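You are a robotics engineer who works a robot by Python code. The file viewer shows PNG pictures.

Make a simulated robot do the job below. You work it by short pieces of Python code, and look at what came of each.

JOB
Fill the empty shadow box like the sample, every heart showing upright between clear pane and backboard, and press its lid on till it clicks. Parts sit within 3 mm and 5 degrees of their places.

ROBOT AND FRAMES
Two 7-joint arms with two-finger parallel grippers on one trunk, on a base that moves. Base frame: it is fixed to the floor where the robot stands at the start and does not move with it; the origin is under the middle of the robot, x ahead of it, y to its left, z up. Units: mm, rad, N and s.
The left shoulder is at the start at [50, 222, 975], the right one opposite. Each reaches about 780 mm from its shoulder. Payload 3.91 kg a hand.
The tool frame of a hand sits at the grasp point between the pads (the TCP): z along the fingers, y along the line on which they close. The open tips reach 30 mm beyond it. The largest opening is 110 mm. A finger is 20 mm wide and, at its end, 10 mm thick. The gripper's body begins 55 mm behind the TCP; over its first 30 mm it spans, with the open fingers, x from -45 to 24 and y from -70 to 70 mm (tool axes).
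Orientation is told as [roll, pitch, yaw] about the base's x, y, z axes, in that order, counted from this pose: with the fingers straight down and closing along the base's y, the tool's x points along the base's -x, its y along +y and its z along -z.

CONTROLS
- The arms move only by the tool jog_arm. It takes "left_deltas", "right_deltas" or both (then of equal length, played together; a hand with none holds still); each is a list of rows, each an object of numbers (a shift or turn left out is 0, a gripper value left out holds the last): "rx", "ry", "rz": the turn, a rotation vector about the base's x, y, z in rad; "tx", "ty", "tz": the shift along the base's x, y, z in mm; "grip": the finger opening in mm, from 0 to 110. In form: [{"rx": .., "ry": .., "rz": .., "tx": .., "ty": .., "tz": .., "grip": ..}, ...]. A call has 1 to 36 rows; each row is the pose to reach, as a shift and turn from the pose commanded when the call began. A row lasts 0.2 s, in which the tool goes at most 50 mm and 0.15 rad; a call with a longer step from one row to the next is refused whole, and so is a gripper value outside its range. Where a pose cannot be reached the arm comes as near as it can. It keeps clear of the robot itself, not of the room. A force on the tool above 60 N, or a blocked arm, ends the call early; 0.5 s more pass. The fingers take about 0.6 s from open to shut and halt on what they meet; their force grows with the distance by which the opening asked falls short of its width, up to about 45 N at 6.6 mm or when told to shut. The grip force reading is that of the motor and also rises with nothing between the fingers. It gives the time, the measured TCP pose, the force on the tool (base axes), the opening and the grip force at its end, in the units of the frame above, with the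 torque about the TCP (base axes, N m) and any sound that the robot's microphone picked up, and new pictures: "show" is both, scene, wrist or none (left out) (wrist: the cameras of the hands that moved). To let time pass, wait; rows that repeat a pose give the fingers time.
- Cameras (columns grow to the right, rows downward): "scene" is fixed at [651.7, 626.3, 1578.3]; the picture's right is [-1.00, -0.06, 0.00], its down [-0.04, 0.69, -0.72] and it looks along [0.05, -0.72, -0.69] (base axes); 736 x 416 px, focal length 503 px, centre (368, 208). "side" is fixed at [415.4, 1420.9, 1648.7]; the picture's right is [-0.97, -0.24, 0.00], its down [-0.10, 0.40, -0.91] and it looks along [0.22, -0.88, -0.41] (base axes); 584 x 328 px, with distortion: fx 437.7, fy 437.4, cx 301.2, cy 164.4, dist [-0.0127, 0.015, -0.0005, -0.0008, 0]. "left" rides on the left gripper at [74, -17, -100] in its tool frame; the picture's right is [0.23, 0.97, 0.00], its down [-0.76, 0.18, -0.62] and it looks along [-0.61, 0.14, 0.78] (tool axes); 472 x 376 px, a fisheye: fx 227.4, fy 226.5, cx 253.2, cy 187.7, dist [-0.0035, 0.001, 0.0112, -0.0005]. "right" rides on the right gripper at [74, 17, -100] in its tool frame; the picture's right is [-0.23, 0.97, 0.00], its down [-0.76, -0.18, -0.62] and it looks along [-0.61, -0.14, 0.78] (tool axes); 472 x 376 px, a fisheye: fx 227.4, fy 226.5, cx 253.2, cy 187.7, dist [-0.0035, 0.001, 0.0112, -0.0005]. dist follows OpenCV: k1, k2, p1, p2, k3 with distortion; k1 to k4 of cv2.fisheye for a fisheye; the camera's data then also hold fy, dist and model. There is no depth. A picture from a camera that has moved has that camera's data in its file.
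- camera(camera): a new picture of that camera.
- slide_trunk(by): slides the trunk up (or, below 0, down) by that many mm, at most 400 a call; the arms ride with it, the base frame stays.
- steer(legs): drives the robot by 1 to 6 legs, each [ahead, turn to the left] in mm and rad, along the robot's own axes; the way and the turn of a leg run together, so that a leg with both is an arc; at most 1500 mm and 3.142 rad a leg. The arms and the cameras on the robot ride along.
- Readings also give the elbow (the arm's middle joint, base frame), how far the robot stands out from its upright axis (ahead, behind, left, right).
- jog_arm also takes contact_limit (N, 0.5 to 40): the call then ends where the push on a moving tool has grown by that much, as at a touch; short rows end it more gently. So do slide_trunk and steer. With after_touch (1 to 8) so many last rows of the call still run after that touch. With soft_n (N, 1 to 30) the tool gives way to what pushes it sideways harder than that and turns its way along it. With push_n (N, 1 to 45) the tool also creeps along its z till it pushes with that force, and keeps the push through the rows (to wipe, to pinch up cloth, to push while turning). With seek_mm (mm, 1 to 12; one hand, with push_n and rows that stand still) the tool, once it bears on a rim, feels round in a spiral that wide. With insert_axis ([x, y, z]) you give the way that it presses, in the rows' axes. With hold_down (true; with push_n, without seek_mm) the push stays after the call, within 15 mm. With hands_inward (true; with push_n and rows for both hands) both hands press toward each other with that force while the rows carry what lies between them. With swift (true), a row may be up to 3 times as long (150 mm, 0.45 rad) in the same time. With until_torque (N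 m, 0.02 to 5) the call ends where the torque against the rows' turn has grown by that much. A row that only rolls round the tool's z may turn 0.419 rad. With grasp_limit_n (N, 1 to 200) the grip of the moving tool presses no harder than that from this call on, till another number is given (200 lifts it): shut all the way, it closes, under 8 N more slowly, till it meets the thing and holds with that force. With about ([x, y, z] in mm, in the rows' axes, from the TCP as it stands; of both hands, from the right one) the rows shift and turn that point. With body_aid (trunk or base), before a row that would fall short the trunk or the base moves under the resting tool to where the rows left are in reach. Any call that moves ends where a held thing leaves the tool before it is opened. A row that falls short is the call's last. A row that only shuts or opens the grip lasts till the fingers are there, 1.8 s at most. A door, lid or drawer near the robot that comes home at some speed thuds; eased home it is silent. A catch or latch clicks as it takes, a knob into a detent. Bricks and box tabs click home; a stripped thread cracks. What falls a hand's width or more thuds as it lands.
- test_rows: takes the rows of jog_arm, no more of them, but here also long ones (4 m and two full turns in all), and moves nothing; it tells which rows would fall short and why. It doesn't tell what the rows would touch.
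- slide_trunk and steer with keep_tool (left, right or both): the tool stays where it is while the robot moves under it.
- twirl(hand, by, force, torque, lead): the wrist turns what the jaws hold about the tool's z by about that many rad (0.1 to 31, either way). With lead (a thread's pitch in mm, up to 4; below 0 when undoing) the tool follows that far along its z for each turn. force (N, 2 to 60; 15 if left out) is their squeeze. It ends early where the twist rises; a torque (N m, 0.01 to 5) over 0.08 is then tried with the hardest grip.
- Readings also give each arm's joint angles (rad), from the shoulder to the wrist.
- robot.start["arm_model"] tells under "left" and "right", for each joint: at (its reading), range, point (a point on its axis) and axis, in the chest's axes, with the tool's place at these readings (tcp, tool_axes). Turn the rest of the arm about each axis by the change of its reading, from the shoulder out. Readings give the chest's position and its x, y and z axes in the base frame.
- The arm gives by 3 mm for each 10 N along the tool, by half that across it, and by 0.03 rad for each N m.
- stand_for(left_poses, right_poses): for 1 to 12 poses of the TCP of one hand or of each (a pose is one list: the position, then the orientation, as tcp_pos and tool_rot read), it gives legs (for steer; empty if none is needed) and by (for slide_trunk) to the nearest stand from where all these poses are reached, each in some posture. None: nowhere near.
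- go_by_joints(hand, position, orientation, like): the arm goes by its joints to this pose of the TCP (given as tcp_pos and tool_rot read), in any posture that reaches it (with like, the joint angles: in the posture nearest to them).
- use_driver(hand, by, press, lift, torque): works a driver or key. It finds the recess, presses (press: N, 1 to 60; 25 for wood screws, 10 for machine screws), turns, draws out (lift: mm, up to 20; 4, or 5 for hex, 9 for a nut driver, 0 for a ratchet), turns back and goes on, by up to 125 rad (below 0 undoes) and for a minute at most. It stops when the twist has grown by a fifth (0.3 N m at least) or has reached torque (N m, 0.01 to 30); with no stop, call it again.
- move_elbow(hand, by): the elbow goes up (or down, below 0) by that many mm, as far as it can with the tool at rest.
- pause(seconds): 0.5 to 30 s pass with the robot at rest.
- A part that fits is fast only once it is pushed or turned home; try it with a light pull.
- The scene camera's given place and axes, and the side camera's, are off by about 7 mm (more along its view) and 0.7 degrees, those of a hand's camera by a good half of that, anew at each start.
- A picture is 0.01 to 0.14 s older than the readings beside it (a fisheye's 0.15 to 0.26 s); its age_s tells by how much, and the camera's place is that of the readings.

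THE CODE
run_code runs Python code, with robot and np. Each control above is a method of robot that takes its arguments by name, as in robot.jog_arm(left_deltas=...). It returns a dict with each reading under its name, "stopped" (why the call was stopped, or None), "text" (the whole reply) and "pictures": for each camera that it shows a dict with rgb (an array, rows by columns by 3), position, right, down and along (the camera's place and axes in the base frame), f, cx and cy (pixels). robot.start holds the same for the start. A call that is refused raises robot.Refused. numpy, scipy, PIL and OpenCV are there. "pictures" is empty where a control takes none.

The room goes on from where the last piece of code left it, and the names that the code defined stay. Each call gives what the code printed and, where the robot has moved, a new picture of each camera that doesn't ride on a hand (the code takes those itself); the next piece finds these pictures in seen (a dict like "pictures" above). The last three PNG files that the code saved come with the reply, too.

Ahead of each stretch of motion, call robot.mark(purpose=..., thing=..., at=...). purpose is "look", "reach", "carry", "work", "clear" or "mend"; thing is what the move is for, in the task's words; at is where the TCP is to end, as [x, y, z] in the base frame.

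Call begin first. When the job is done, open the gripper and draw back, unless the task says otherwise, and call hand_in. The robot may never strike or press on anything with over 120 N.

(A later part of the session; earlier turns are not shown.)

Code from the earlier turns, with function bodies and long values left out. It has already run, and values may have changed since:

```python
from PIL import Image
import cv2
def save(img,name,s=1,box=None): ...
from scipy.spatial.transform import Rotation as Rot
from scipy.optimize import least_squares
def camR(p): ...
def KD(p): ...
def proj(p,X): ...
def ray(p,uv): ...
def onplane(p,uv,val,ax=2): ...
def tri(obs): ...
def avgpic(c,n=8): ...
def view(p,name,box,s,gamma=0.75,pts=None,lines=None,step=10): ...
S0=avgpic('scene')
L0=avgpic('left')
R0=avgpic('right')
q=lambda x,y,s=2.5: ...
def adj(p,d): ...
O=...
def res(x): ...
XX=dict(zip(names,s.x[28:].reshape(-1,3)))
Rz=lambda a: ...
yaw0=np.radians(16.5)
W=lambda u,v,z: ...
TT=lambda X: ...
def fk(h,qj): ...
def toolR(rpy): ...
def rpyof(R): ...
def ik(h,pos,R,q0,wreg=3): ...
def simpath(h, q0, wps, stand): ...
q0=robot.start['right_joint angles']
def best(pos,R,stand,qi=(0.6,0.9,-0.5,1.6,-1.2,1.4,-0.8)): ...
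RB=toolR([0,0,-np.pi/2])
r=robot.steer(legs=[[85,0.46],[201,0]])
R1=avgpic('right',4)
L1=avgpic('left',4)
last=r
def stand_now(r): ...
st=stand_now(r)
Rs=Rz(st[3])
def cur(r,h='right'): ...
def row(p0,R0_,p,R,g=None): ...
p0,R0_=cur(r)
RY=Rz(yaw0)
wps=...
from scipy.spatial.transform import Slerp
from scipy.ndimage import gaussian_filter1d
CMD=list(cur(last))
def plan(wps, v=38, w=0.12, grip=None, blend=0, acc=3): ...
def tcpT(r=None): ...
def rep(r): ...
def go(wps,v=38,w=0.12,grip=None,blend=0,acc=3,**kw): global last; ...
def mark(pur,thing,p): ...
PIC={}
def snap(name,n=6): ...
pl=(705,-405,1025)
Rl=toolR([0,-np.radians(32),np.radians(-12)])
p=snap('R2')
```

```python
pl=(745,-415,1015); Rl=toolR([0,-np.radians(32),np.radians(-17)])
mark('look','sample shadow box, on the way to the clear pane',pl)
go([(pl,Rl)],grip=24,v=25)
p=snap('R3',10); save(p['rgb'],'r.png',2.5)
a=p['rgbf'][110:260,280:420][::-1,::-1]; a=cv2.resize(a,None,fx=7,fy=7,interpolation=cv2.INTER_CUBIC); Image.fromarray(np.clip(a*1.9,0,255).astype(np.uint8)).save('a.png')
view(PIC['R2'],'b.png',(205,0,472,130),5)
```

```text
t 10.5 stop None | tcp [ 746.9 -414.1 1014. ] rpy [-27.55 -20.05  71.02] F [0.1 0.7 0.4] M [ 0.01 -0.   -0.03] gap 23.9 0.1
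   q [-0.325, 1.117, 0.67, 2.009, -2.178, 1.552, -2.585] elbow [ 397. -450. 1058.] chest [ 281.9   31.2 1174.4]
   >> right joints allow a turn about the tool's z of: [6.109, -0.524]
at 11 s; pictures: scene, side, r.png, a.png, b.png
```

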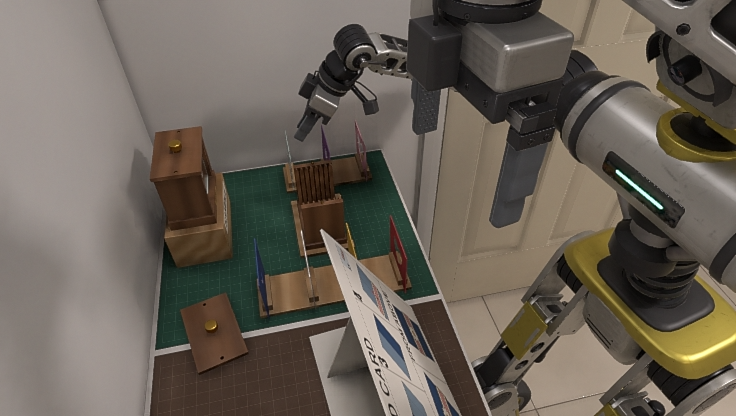

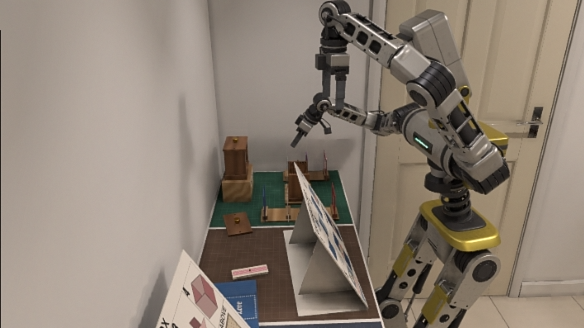

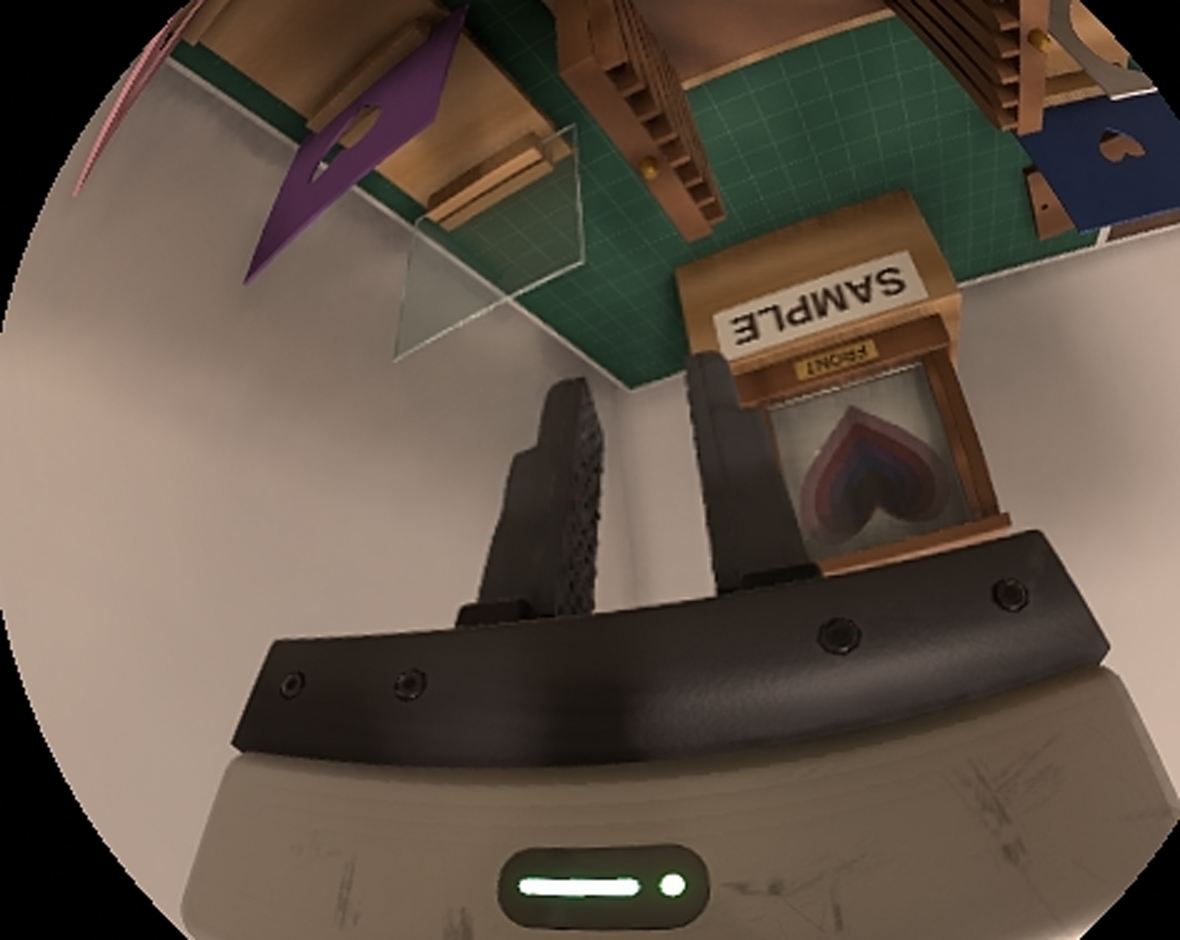

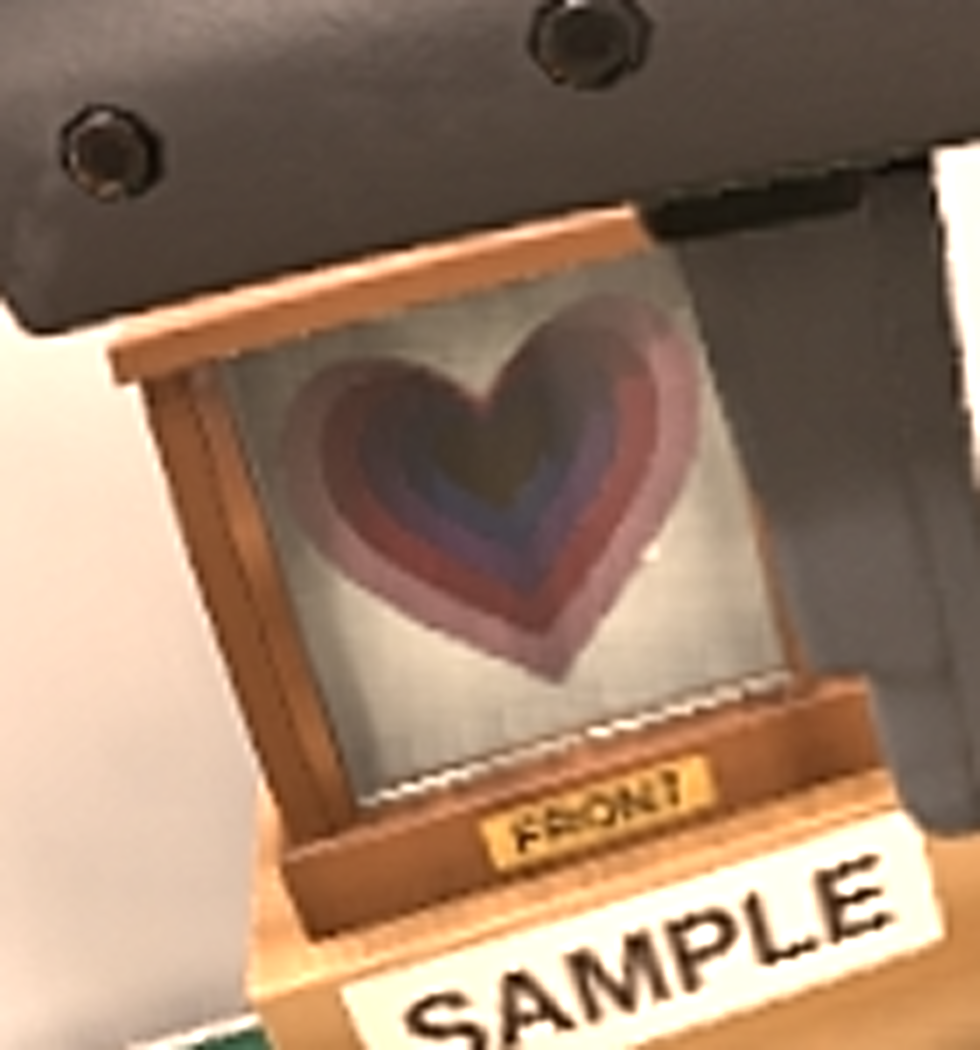

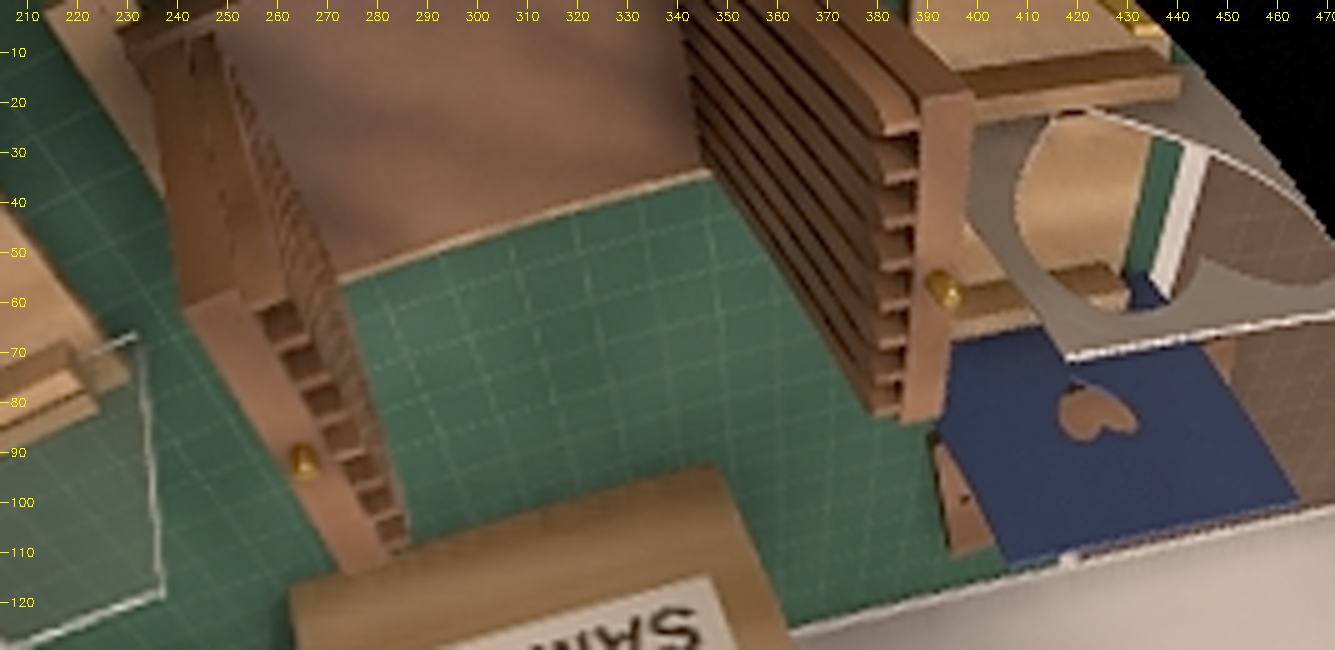

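```python
mark('reach','clear pane',(782,-498,927))
go([((782,-498,975),RB)],grip=24)
p=snap('R4'); save(p['rgb'],'r.png',2.5)
view(p,'a.png',(130,0,400,190),5)
```

```text
t 13.7 stop None | tcp [ 784.3 -496.   974.8] rpy [ 0.23  0.11 -0.01] F [1.4 0.1 0.1] M [ 0.   -0.03  0.01] gap 23.9 0.0
   q [0.724, 1.164, -0.258, 1.082, -2.089, 1.848, -1.756] elbow [ 515. -427. 1097.] chest [ 281.9   31.3 1174.4]
   >> right joints allow a turn about the tool's z of: [4.887, -1.222]
at 14 s; pictures: scene, side, r.png, a.png
```

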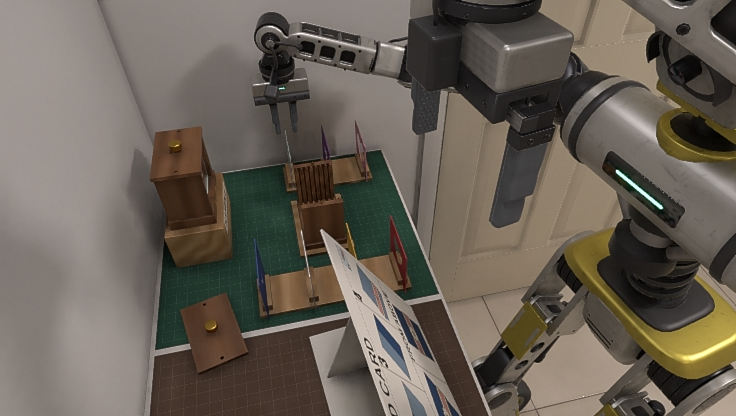

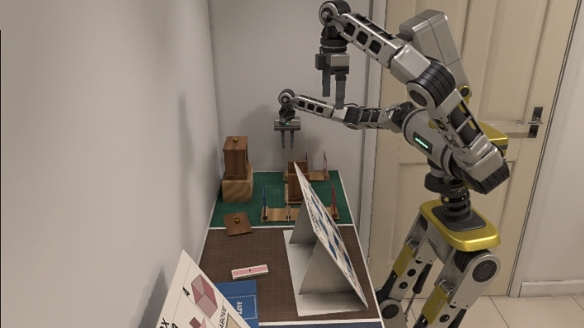

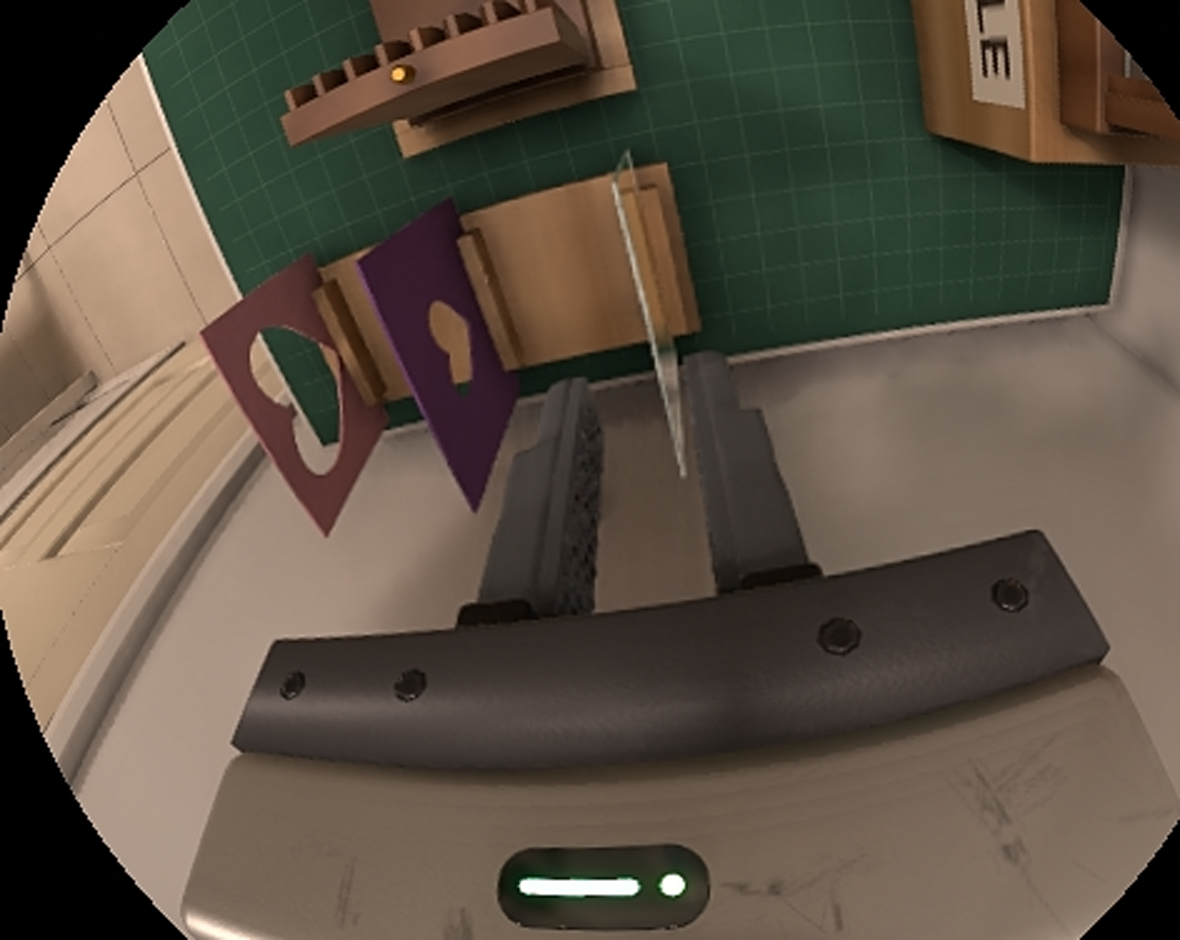

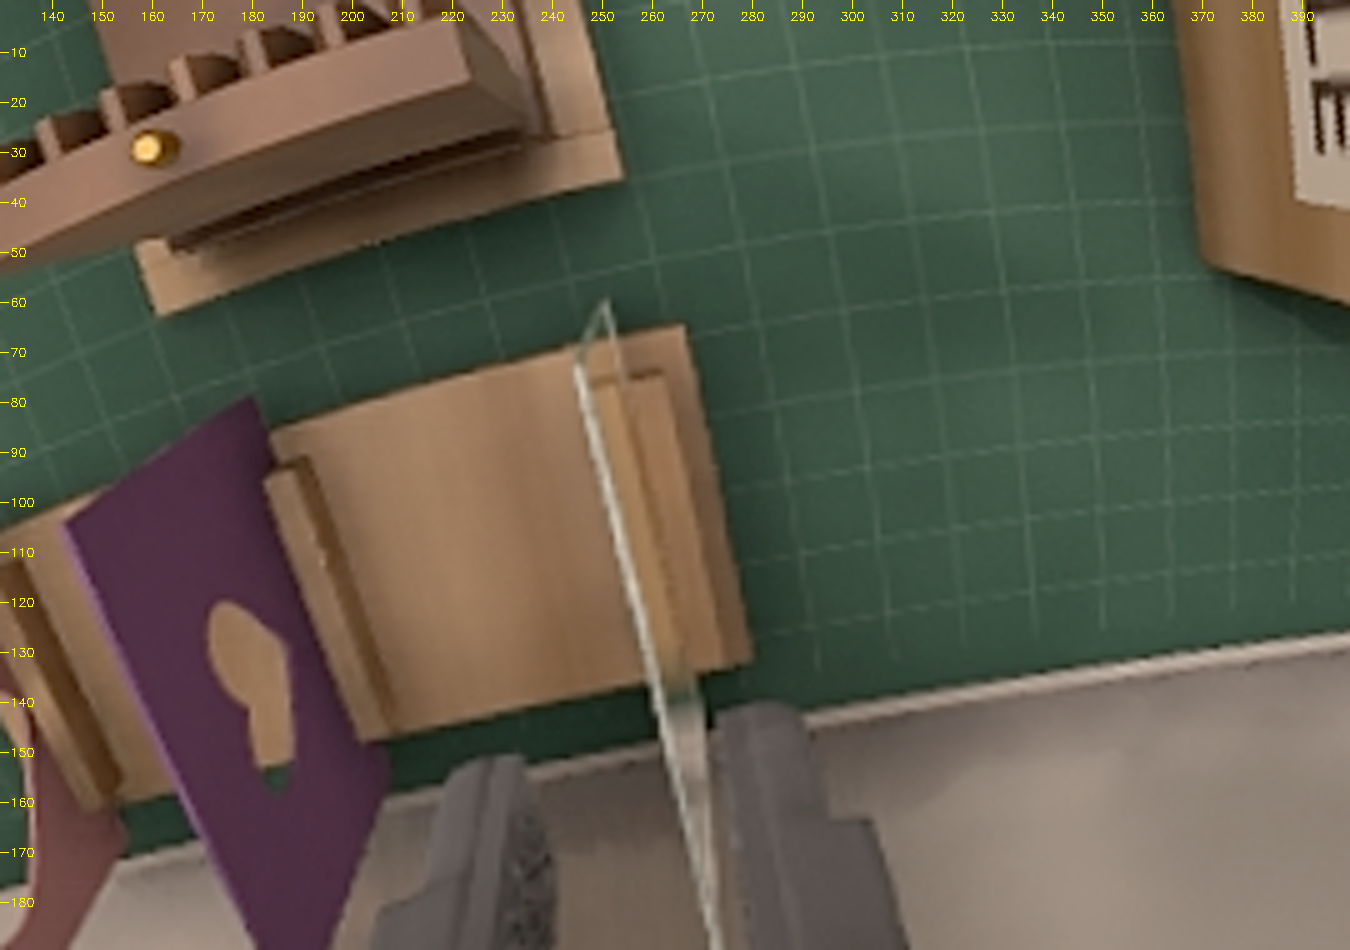

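```python
OB={
'R0':{'matFR':(237.5,205.8),'matFL':q(994,346),'pinkLB':(288.3,207.3),'pinkRB':(252.3,220.7),'redLT':(417.7,183.3),'redLB':(399.5,160.5),'jigFR':(305.5,218.5)},
'R1':{'matFR':(114.7,41),'matFL':(272.5,16.3),'matBL':(274.3,174),'matBR':(152.3,180),'pinkRT':(102.3,66.7),'purpRT':(109.3,93.5),'clearRT':(116.5,122),'redRT':(222.5,41),'redLT':(270.5,38.5),'yelRT':(225,76.3),'yelLT':(272.5,73.7),'whiteRT':(229.7,109.3),'whiteLT':(273.3,107),'blueRT':(232.5,139),'blueLT':(274,137.7),'blueRB':(234.5,123.7),'blueLB':(271,122.7),'yelRB':(229.3,69),'yelLB':(270,66.7),'whiteLB':(270.5,95.7),'wRoF':(156,85.3),'wRoB':(161.3,115.3),'wLoF':(207,77.5),'wLoB':(211,109.3),'pinL':(206,94.7),'jigFR':(163.5,72),'lidknob':(271,153.5),'holeR':(252.8,155.8),'holeL':(289.3,146.3)},
'R2':{'pinkRT':q(145,206),'purpRT':q(291,296),'purpLT':q(489,175),'purpLB':q(501,59),'clearRT':q(415,368),'clearLT':(237,118.7),'clearLB':(231.5,66.5),'matBR':q(607,398),'blueRT':(406,113),'blueLT':(464.5,99.3),'whiteRT':(418,71),'pinR':(265,92),'pinL':(393.5,58),'wRoF':(241.3,61.7),'wRiF':(252,57),'wRoB':(273,114.7),'wRiB':(282,111.5),'wLiF':(388.7,19.7),'wLoF':(399,17.7),'wLiB':(384.7,84.3),'wLoB':(392.5,83.7),'holeR':(397.5,99.3)},
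'R3':{'pinkRT':q(75,195),'purpRT':q(245,285),'purpLT':q(436,117),'purpLB':q(469,4),'clearRT':q(395,361),'clearLT':q(584,262),'clearLB':q(576,125),'matBR':q(630,389),'blueRT':q(1082,231),'whiteRT':q(1113,97),'wRoF':q(559,71),'wRoB':q(690,242),'wRiB':q(713,232),'wLiB':q(1019,135),'wLoB':q(1040,130),'pinR':q(650,168),'pinL':q(1040,41),'holeR':q(1045,207)},
'R4':{'pinkLT':q(202,333),'pinkRT':q(326,537),'pinkLB':q(311,254),'pinkRB':q(388,420),'purpLT':(142.5,104),'purpRT':q(474,512),'purpLB':(180,78.3),'purpRB':(207.7,155),'clearLT':(245,73),'clearLB':(250.7,59.5),'clearRT':q(683,476),'wRoF':q(292,147),'wRiF':q(281,119),'wRoB':(223,16),'wRiB':(220.7,3),'pinR':(159.5,29.3),'matBR':q(1109,303),'matFR':q(325,445),'jigFR':(161,63)},
'S':{k:O[k][1]['S'] for k in ['matFR','matFL','matBL','pinkRT','pinkLT','pinkLB','purpRT','clearRT','clearLT','redRT','redLT','redLB','yelRT','whiteRT','whiteLT','blueRT','blueLT','lidknob','cardtop','pinR','pinL','jigFR']},
'L1':{'blueRT':(102.5,95.5),'blueLT':(134.3,104.7),'whiteRT':(105.3,67),'yelRT':(111,36),'yelLT':(148.3,43.3),'wRoB':(57,55),'wLoB':(91.7,62.3),'wLoF':(96,33),'lidknob':(141.3,123),'holeR':(127.3,120.2),'cardtop':(128.3,88.3),'jigFR':(81.7,18)},
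'L0':{k:O[k][1]['L'] for k in ['matFR','matFL','redRT','redLT','redLB','yelLT','jigFR']},
}
OB['S'].update({'holeR':(140+258.5/4-.5,100+818.5/4-.5),'holeL':(140+328.5/4-.5,100+1030.5/4-.5),'wLoB':(301,208),'wLoF':(342.3,201.7)})
OB['R1']['cardtop']=q(765,305)
PIC['S']=S0;PIC['L0']=L0;PIC['L1']=L1
SH=['clear','white','pink','red','purp','blue','yel']
u0=dict(clear=782,white=787.5,pink=617,red=618,purp=699,blue=873,yel=703); rk=dict(clear=0,pink=0,purp=0,white=1,red=1,blue=1,yel=1)
class PV:
    def __init__(s): s.ix={};s.x=[];s.sig=[]
    def add(s,n,v,sig):
        v=np.atleast_1d(v).astype(float); s.ix[n]=slice(len(s.x),len(s.x)+len(v)); s.x+=list(v); s.sig+=list(np.broadcast_to(sig,v.shape))
    def d(s,x): return {n:x[i] for n,i in s.ix.items()}
def mpoint(M,n):
    if n in M: return M[n]
    if n[:-2] in SH:
        s_=n[:-2]; Wd,H,zb=M['sheet']; u,v,yw,ln=M[s_]; yw=yw+M['rackyaw'][0]
        z=H if n[-1]=='T' else 0
        return np.array([u,v,zb])+Rz(yw)@[ln*z,Wd/2*(1 if n[-2]=='L' else -1),z]
    u,v,z,yw=M['box']; hi_,ho,hd,pv,pz=M['bdim']
    if n[0]=='w': l=[hd*(1 if n[3]=='B' else -1),(hi_ if n[2]=='i' else ho)*(1 if n[1]=='L' else -1),0]
    else: l=[0,pv*(1 if n[3]=='L' else -1),pz]
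    return np.array([u,v,z])+Rz(yw)@l
def camof(M,k):
    p=PIC[k]; d=M['he'+k[0]].copy()
    if 'n'+k in M: d=d+M['n'+k]
    return adj(p,np.r_[d[:3]@camR(p),d[3:]])
def Rz(a): c,s_=np.cos(a),np.sin(a); return np.array([[c,-s_,0],[s_,c,0],[0,0,1.]])
def mkpv():
    pv=PV()
    pv.add('heR',np.zeros(6),[3,3,3,.006,.006,.006]);pv.add('heL',np.zeros(6),[3,3,3,.006,.006,.006]);pv.add('heS',np.zeros(6),[6,6,9,.01,.01,.01])
    for k in OB:
        if k!='S': pv.add('n'+k,np.zeros(6),[.7,.7,.7,.0015,.0015,.0015])
    pv.add('sheet',[110,100,809],[5,5,20]); pv.add('rackyaw',[0],.05)
    for s_ in SH: pv.add(s_,[u0[s_],[-498,-175][rk[s_]],0,0],[20,20,.005,.02])
    pv.add('box',[740,-339,920,0],[20,20,20,.2]); pv.add('bdim',[56.5,64.5,40,60.5,4],5)
    for n in ['matFR','matFL','matBL','jigFR','lidknob','cardtop']: pv.add(n,TT(XX[n]),100)
    pv.add('matBR',[1068,-563,801],100);pv.add('holeR',[980,-185,807],100);pv.add('holeL',[955,-65,807],100)
    return pv
pv=mkpv(); x0=np.array(pv.x); sg=np.array(pv.sig)
def res(y):
    M=pv.d(x0+y*sg); r=[y]
    for k,o in OB.items():
        X=np.array([mpoint(M,n) for n in o])@RY.T
        r.append(((proj(camof(M,k),X)-np.array(list(o.values())))/.45).ravel())
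    return np.concatenate(r)
s=least_squares(res,np.zeros(len(x0)),loss='soft_l1',f_scale=1.5); M=pv.d(x0+s.x*sg); SD=pv.d(np.sqrt(np.diag(np.linalg.inv(s.jac.T@s.jac)))*sg)
print(s.cost,len(s.fun)-len(x0))
for n in M: print(n,M[n],SD[n])
for k,o in OB.items():
    for n,uv in o.items():
        e=proj(camof(M,k),RY@mpoint(M,n))[0]-uv
        if np.abs(e).max()>.9: print(k,n,e)
```

```text
92.0049206822946 282
heR [-2.492  1.333 -1.427 -0.002  0.002  0.   ] [0.828 1.482 1.117 0.001 0.002 0.002]
heL [ 2.361  5.287  2.991 -0.003 -0.008  0.   ] [1.73  2.294 2.119 0.003 0.004 0.003]
heS [-8.979  1.274 -2.997  0.002 -0.006 -0.005] [2.858 2.574 2.694 0.002 0.003 0.003]
nR0 [-0.188  0.388  0.173 -0.001 -0.001 -0.   ] [0.67  0.697 0.677 0.001 0.001 0.001]
nR1 [-0.038  0.224 -0.754 -0.001 -0.     0.001] [0.631 0.668 0.806 0.001 0.001 0.001]
nR2 [-0.048 -0.317 -0.425  0.     0.001 -0.001] [0.512 0.491 0.536 0.001 0.001 0.001]
nR3 [ 0.474 -0.014  0.232  0.     0.     0.   ] [0.514 0.474 0.522 0.001 0.001 0.001]
nR4 [-0.291 -0.198  0.622  0.002  0.    -0.   ] [0.704 0.614 0.768 0.002 0.001 0.001]
nL1 [ 0.07  -0.214  0.139  0.     0.001 -0.   ] [0.671 0.688 0.691 0.001 0.002 0.001]
nL0 [ 0.044  0.428 -0.002 -0.001 -0.001  0.   ] [0.667 0.74  0.685 0.001 0.002 0.001]
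sheet [109.081  97.8   814.695] [0.338 0.556 1.843]
rackyaw [-0.005] [0.004]
clear [ 788.634 -501.855    0.      -0.023] [1.216 0.925 0.004 0.005]
white [ 789.752 -176.242    0.002    0.021] [1.79  1.137 0.004 0.014]
pink [ 619.46  -501.363   -0.003    0.028] [1.238 0.907 0.004 0.007]
red [ 620.91  -176.575   -0.       0.016] [1.355 1.116 0.004 0.009]
purp [ 704.159 -501.034   -0.003   -0.027] [1.11  0.874 0.004 0.005]
blue [ 873.518 -176.374    0.001    0.03 ] [1.727 1.219 0.004 0.013]
yel [ 704.452 -176.895    0.003    0.03 ] [1.494 1.114 0.005 0.011]
box [ 744.444 -338.701  926.769   -0.004] [0.953 0.884 1.681 0.003]
bdim [56.611 65.747 39.987 60.914  3.841] [0.228 0.235 0.167 0.262 0.31 ]
matFR [ 556.451 -566.303  804.375] [1.322 1.256 2.191]
matFL [ 558.541 -110.839  805.83 ] [1.451 1.304 2.175]
matBL [1071.467 -112.123  803.079] [2.083 2.091 3.074]
jigFR [ 687.613 -421.229  813.4  ] [1.188 1.081 2.059]
lidknob [ 972.308 -123.631  828.262] [1.765 1.826 2.868]
cardtop [ 769.674  -74.568 1069.136] [1.2   1.242 1.926]
matBR [1072.205 -567.35   804.628] [3.569 2.201 3.205]
holeR [ 987.504 -182.215  813.346] [1.624 1.456 1.988]
holeL [958.091 -64.754 812.683] [1.741 1.846 2.873]
R0 redLB [-0.958 -0.213]
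R1 redLT [1.101 0.003]
R1 wRoF [-1.125  0.198]
R2 purpLB [ 0.688 -1.062]
R2 clearLB [ 1.195 -0.157]
R2 wLoB [-0.363 -0.944]
R3 purpLT [-0.585  1.044]
L0 matFR [-2.187  0.064]
at 14 s; pictures: none, as the robot has not moved
```

```python
def toolcam(M):
    p=dict(PIC['R4']); t,R=p['tcp']
    p['position']=(p['position']-t)@R; p['right'],p['down'],p['along']=camR(p)@R
    d=M['heR']; return adj(p,np.r_[d[:3]@camR(p),d[3:]])
for k in ['R0','R1','R2','R3','R4']:
    t,R=PIC[k]['tcp']; print(k,(PIC[k]['position']-t)@R,(camR(PIC[k])@R).ravel().round(4))
TC=toolcam(M); print(TC['position'])
ims=[]
for k,g in (('R1',109.6),('R2',70.2),('R3',23.9)):
    row_=[]
    for sgn in (-1,1):
        y=sgn*g/2; c=proj(TC,[0,y+sgn*5,22])[0].astype(int); b=(c[0]-30,c[1]-25,c[0]+30,c[1]+25)
        L=[proj(TC,[[10,y,10],[10,y,30],[-10,y,30],[-10,y,10]]),proj(TC,[[10,y,30],[10,y+sgn*10,30],[10,y+sgn*10,10]])]
        view(PIC[k],'t.png',b,9,0.6,lines=L); row_.append(np.array(Image.open('t.png')))
    ims.append(np.hstack(row_))
import os; os.remove('t.png')
Image.fromarray(np.vstack(ims)).save('a.png')
```

```text
R0 [  74.5   18.4 -101. ] [-0.227  0.974 -0.001 -0.761 -0.178 -0.624 -0.608 -0.141  0.782]
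R1 [ 72.074  18.632 -99.481] [-0.229  0.974  0.    -0.762 -0.179 -0.622 -0.606 -0.142  0.783]
R2 [ 72.975  18.51  -99.63 ] [-0.226  0.974 -0.001 -0.761 -0.177 -0.625 -0.609 -0.141  0.781]
R3 [  73.31    16.095 -100.029] [-0.228  0.974  0.    -0.761 -0.178 -0.623 -0.607 -0.142  0.782]
R4 [  73.81    17.46  -100.941] [-0.226  0.974  0.    -0.762 -0.177 -0.623 -0.607 -0.141  0.782]
[  74.224   14.997 -102.888]
at 14 s; pictures: a.png
```

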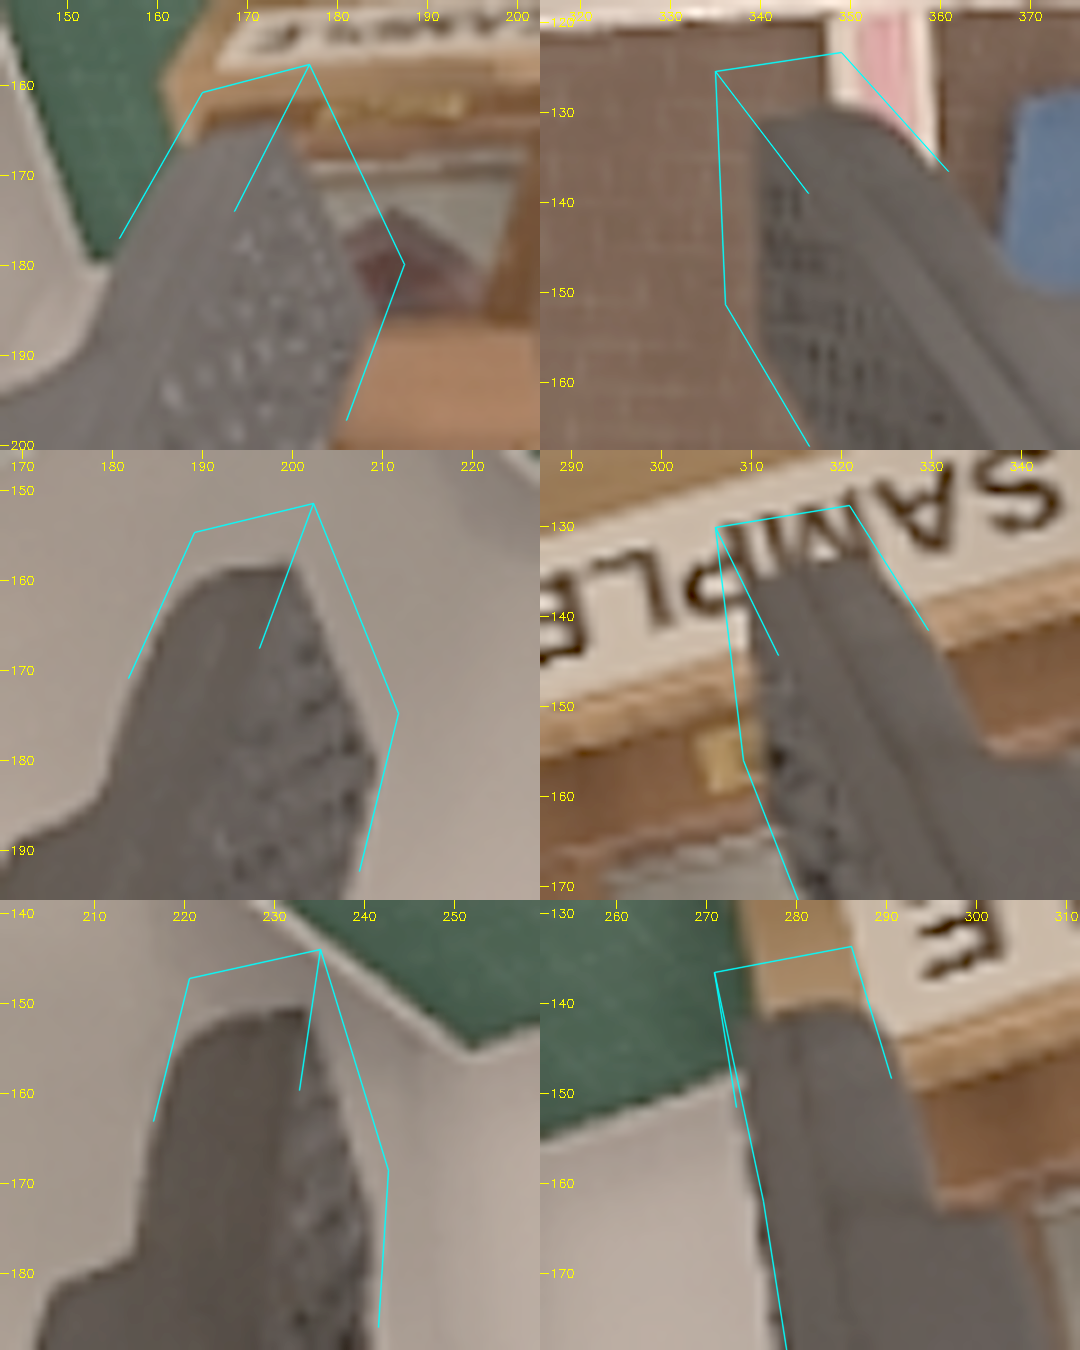

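```python
NC=dict(PIC['R4']); NC['position']=np.array([74.,17,-100])
rr=robot.camera(camera='right'); print(rr['text'])
if 'right_tcp_pos' in rr:
    t,R=cur(rr); print((rr['pictures']['right']['position']-t)@R, camR(rr['pictures']['right'])@R, TT(t))
NC['right'],NC['down'],NC['along']=np.array([[-0.2272,0.9738,0],[-0.7614,-0.1777,-0.6233],[-0.6072,-0.1416,0.7819]])
def toolcam(M):
    d=M['heR']; return adj(NC,np.r_[d[:3]@camR(NC),d[3:]])
FO=[(110,-1,1,(173.5,164.2),.5),(110,-1,-1,(184,185.5),.8),(110,1,1,(339.3,131.3),.5),(110,1,-1,(340,156.5),.8),(70,-1,1,(199.8,158.3),.5),(70,-1,-1,(209.3,181),.8),(70,1,1,(309.3,136),.6),(24,-1,1,(233.5,150.7),.5),(24,-1,-1,(241,174),1.5),(24,1,1,(273.5,141.7),.5)]
def fres(M):
    a,off,zt=M['fing']; X=np.array([[sx*a,sy*(g/2+off),zt] for g,sy,sx,uv,w in FO])
    return ((proj(toolcam(M),X)-np.array([f[3] for f in FO]))/np.array([f[4] for f in FO])[:,None]).ravel()
pv=mkpv(); pv.add('fing',[9.5,.5,29.3],[.7,.7,.8]); x0=np.array(pv.x); sg=np.array(pv.sig)
def res2(y): return np.r_[res(y),fres(pv.d(x0+y*sg))]
s=least_squares(res2,np.zeros(len(x0)),loss='soft_l1',f_scale=1.5); M=pv.d(x0+s.x*sg); SD=pv.d(np.sqrt(np.diag(np.linalg.inv(s.jac.T@s.jac)))*sg)
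print(s.cost,fres(M),toolcam(M)['position'])
for n in M: print(n,M[n],SD[n])
def tcp_from_pic(p):
    R=camR(p).T@camR(NC); return TT(p['position']-R@NC['position']),RY.T@R
for k in ['R2','R3','R4']: print(k,tcp_from_pic(PIC[k])[0],TT(PIC[k]['tcp'][0]))
```

```text
taken
97.55985101954582 [ 0.487  0.491  0.449  0.265  0.058 -0.916  0.103 -0.522  0.246 -0.398  0.168 -0.513 -0.051 -0.335 -0.793 -0.148 -0.126  0.248 -0.216  1.361] [ 75.516  15.351 -98.686]
heR [-1.951 -1.681  0.34  -0.001  0.001  0.   ] [0.244 0.666 0.838 0.001 0.002 0.002]
heL [ 2.709  3.621  5.02  -0.002 -0.008  0.001] [1.698 2.021 2.101 0.003 0.004 0.003]
heS [-8.482  3.228 -2.655  0.003 -0.007 -0.004] [2.641 2.444 2.587 0.002 0.003 0.002]
nR0 [-0.17   0.53   0.277 -0.001 -0.001 -0.   ] [0.661 0.74  0.694 0.001 0.002 0.001]
nR1 [ 0.04   0.744 -0.422 -0.001 -0.001  0.001] [0.619 0.776 0.682 0.001 0.001 0.001]
nR2 [-0.074 -0.458 -0.673  0.     0.001 -0.001] [0.478 0.504 0.538 0.001 0.001 0.001]
nR3 [ 0.486 -0.162 -0.072  0.     0.     0.   ] [0.481 0.479 0.501 0.001 0.001 0.001]
nR4 [-0.335  0.111  0.801  0.001  0.    -0.   ] [0.636 0.574 0.67  0.002 0.001 0.001]
nL1 [ 0.08  -0.164  0.167  0.     0.001 -0.   ] [0.67  0.678 0.697 0.001 0.001 0.001]
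nL0 [ 0.047  0.331  0.017 -0.001 -0.001  0.   ] [0.665 0.706 0.686 0.001 0.002 0.001]
sheet [109.15   97.874 811.289] [0.323 0.559 1.197]
rackyaw [-0.005] [0.004]
clear [ 789.548 -501.196    0.      -0.024] [0.984 0.804 0.004 0.005]
white [ 790.555 -175.474    0.002    0.021] [1.607 0.934 0.004 0.014]
pink [ 620.232 -500.66    -0.003    0.028] [1.069 0.806 0.004 0.007]
red [ 621.412 -175.704   -0.       0.015] [1.149 0.923 0.004 0.008]
purp [ 705.014 -500.364   -0.003   -0.028] [0.9   0.767 0.004 0.004]
blue [ 874.463 -175.575    0.001    0.029] [1.517 1.005 0.004 0.013]
yel [ 705.161 -176.102    0.003    0.029] [1.283 0.934 0.005 0.011]
box [ 745.194 -337.993  923.467   -0.004] [0.683 0.682 0.978 0.002]
bdim [56.594 65.729 39.999 60.898  3.841] [0.226 0.233 0.162 0.262 0.31 ]
matFR [ 557.134 -565.822  800.677] [1.185 1.22  1.58 ]
matFL [ 558.968 -109.862  802.394] [1.233 1.112 1.647]
matBL [1072.759 -111.073  799.766] [1.817 1.866 2.739]
jigFR [ 688.417 -420.547  809.905] [0.968 0.967 1.46 ]
lidknob [ 973.376 -122.673  824.863] [1.513 1.642 2.485]
cardtop [ 770.059  -73.8   1066.1  ] [1.    1.043 1.475]
matBR [1073.697 -566.914  801.147] [3.444 2.096 2.911]
holeR [ 988.651 -181.322  809.915] [1.318 1.228 1.385]
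holeL [959.137 -63.704 809.297] [1.463 1.628 2.495]
fing [ 9.587  1.064 28.412] [0.203 0.229 0.95 ]
R2 [ 708.258 -405.028 1027.11 ] [ 706.789 -406.374 1026.7  ]
R3 [ 747.116 -415.132 1014.384] [ 746.854 -414.069 1014.   ]
R4 [ 784.898 -496.183  975.722] [ 784.331 -495.987  974.8  ]
at 14 s; pictures: none, as the robot has not moved
```

```python
CMD[0]=CMD[0]+W(2.3,0.9,0.3)
print(np.degrees(Rot.from_matrix(tcp_from_pic(PIC['R4'])[1]@RB.T).as_rotvec()))
CMD[1]=RY@Rot.from_rotvec(np.radians([.2,.1,0])).as_matrix()@RB
RG=Rz(-0.0045)@RB
def snap(name,n=6):
    p=avgpic('right',n); p['tcp']=cur(last); p['gap']=last['right_finger_gap']; p['cmd']=(CMD[0].copy(),CMD[1].copy()); PIC[name]=p
    t,R=tcp_from_pic(p); print(name,'pic tcp',t.round(1),np.degrees(Rot.from_matrix(R@RB.T).as_rotvec()).round(2),'cmd',TT(CMD[0]).round(1))
    return p
def grip(g,**kw):
    global last
    last=robot.jog_arm(right_deltas=[{'grip':g}],**kw); rep(last)
mark('reach','clear pane',(789.4,-501.2,929))
go([((789.4,-501.2,955),RG),((789.4,-501.2,929),RG)],v=20,blend=6,acc=2)
p=snap('R5')
grip(0)
p2=snap('R6')
view(p,'a.png',(60,0,330,260),4); view(p2,'b.png',(60,0,330,260),4)
```

```text
[0.242 0.115 0.072]
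t 14.9 stop None | tcp [ 786.8 -501.7  926.8] rpy [ 0.11  0.11 -0.35] F [-0.3  0.4  0.5] M [-0.02  0.02  0.01] gap 23.9 0.1
   q [0.656, 1.133, -0.278, 1.014, -2.091, 1.728, -1.78] elbow [ 508. -427. 1081.] chest [ 281.8   31.4 1174.5]
   >> right joints allow a turn about the tool's z of: [5.061, -1.222]
R5 pic tcp [ 786.3 -501.7  928. ] [ 0.08  0.16 -0.43] cmd [ 789.4 -501.2  929. ]
t 16.2 stop None | tcp [ 786.6 -501.4  927.1] rpy [-0.29 -0.34 -0.12] F [ 2.7 -0.8 -0.3] M [-0.09 -0.22  0.1 ] gap 0.2 44.5
   q [0.641, 1.14, -0.271, 1.033, -2.086, 1.721, -1.772] elbow [ 510. -426. 1081.] chest [ 282.    31.2 1174.4]
   >> right_mean force: [1.13, 0.34, 0.22]
   >> right joints allow a turn about the tool's z of: [5.061, -1.222]
R6 pic tcp [ 786.9 -502.   928.8] [-0.36 -0.32 -0.23] cmd [ 789.4 -501.2  929. ]
at 16 s; pictures: scene, side, a.png, b.png
```

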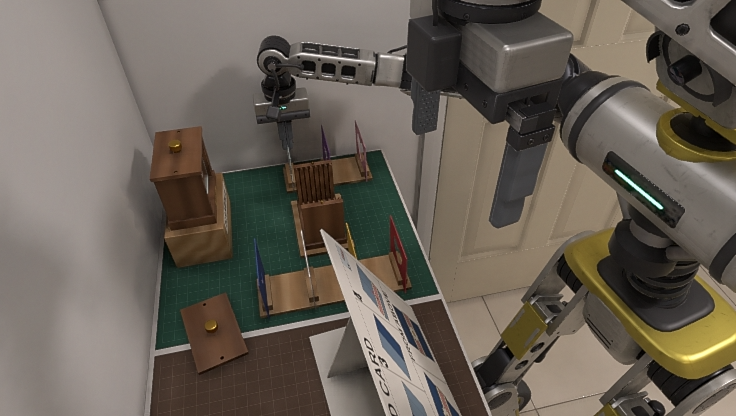

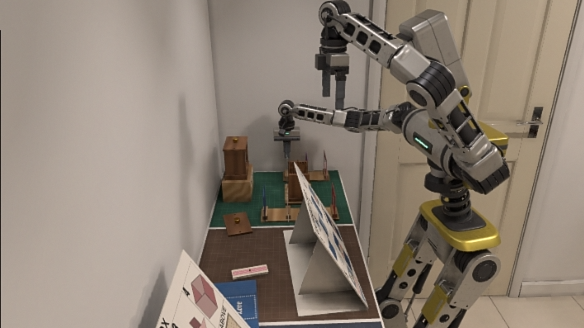

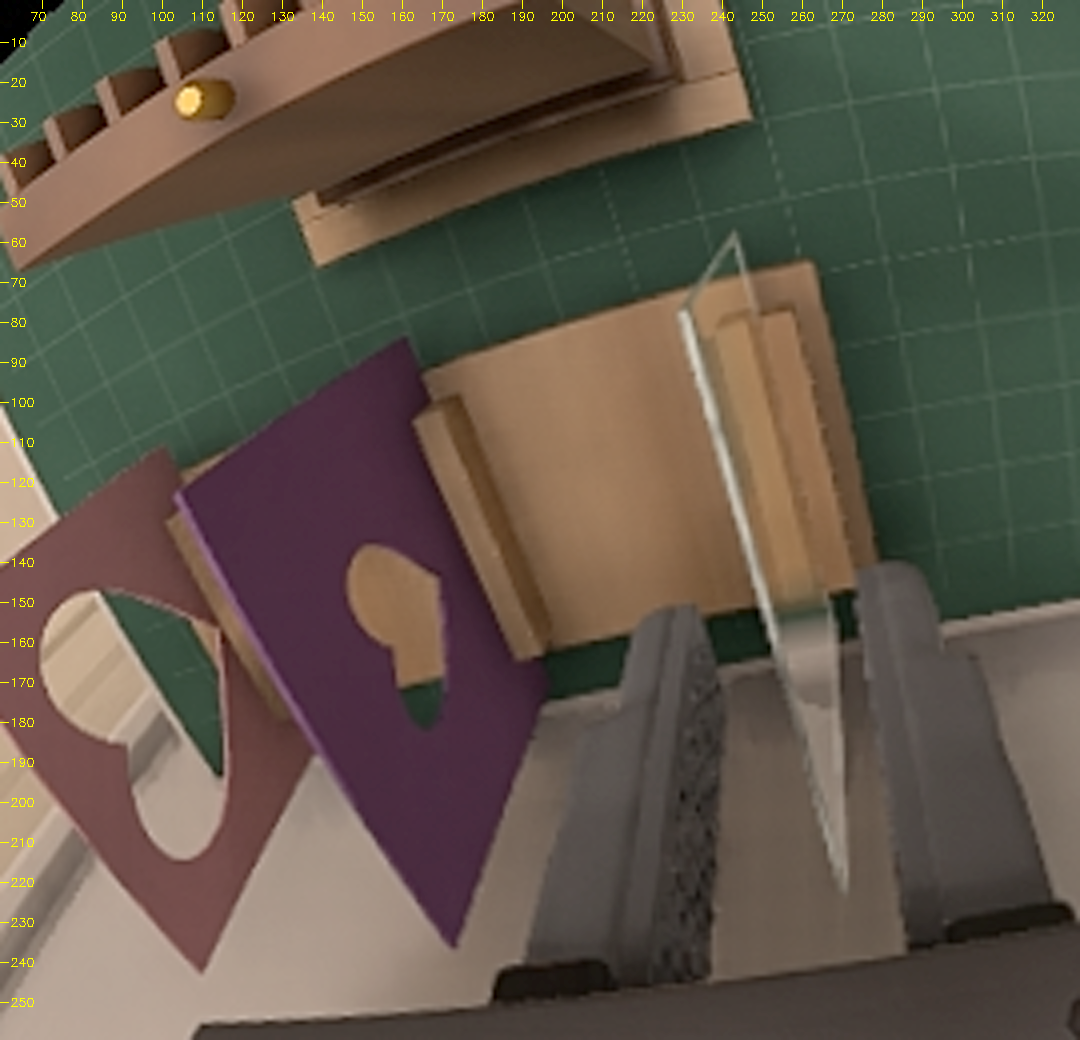

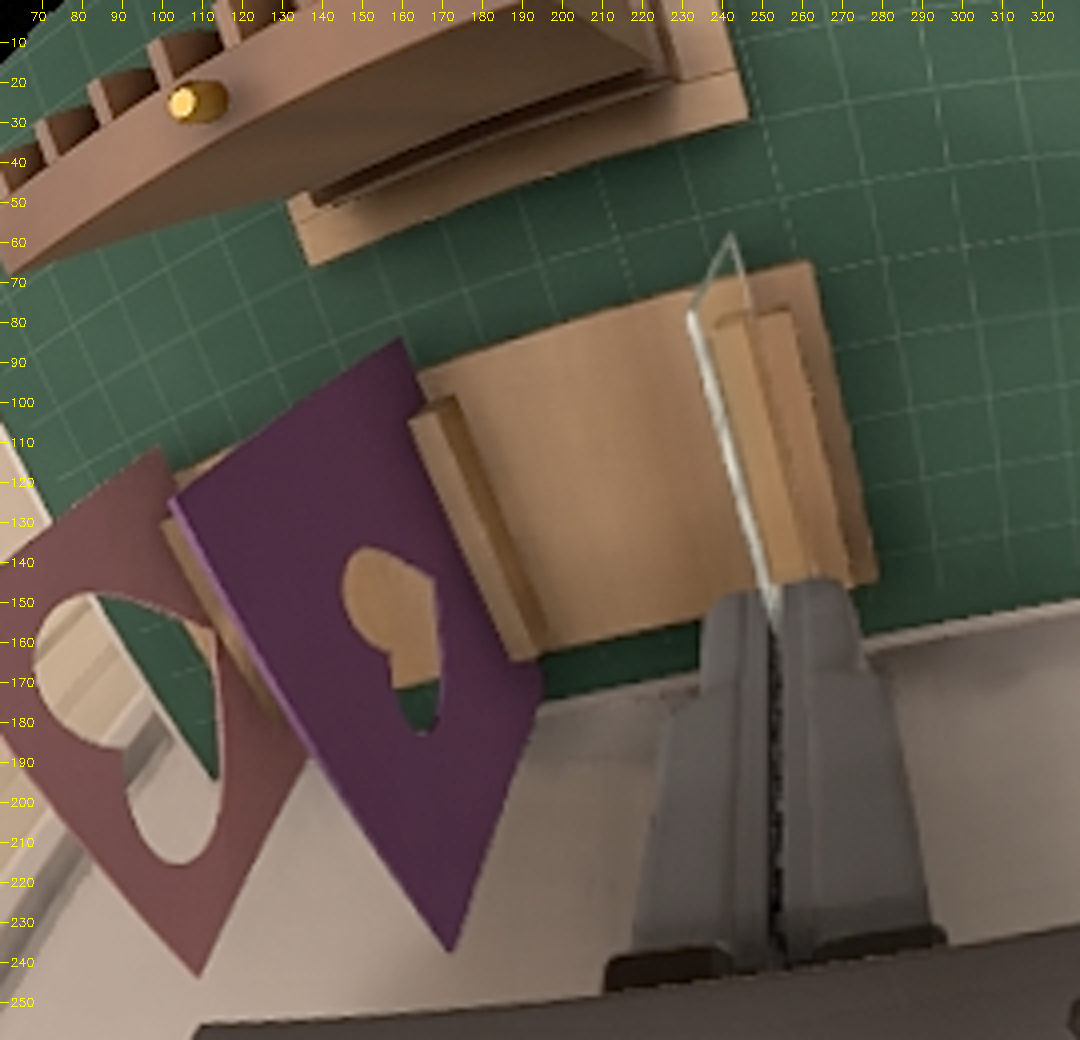

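```python
c4=camof(M,'R4')
print([ (TT(onplane(c4,uv,923.5))-[745.2,-338,0]).round(1) for uv in [q(288,100),q(318,86),(138.7,26.7),(152,21),(166,15.5),(181,10),(196,4.5)]])
CMD[0]=CMD[0]+W(-1.6,-0.5,-0.6)
mark('carry','clear pane into the front slot',(712.2,-337.9,940))
go([((787.8,-501.7,1062),RG),((712.2,-360,1062),RG),((712.2,-337.9,1050),RG)],v=32,blend=12)
p=snap('R7'); save(p['rgb'],'r.png',2.5); view(p,'a.png',(210,15,350,115),9)
```

```text
[array([-35.8, -52.4, 923.5]), array([-25.4, -53. , 923.5]), array([-15.3, -52. , 923.5]), array([ -5.1, -52.4, 923.5]), array([  5. , -52.8, 923.5]), array([ 15.4, -53. , 923.5]), array([ 25.4, -52.9, 923.5])]
t 19.1 stop None | tcp [ 710.  -337.4 1049.6] rpy [-0.52  0.06 -0.53] F [ 0. -2.  4.] M [-0.1   0.02  0.  ] gap 0.2 44.9
   q [0.866, 1.482, -0.607, 1.871, -1.555, 1.843, -1.023] elbow [ 461. -462. 1164.] chest [ 281.3   30.9 1175.9]
   >> right joints allow a turn about the tool's z of: [4.014, -1.92]
R7 pic tcp [ 709.  -338.2 1049.8] [-0.49  0.15 -0.49] cmd [ 712.2 -337.9 1050. ]
at 19 s; pictures: scene, side, r.png, a.png
```

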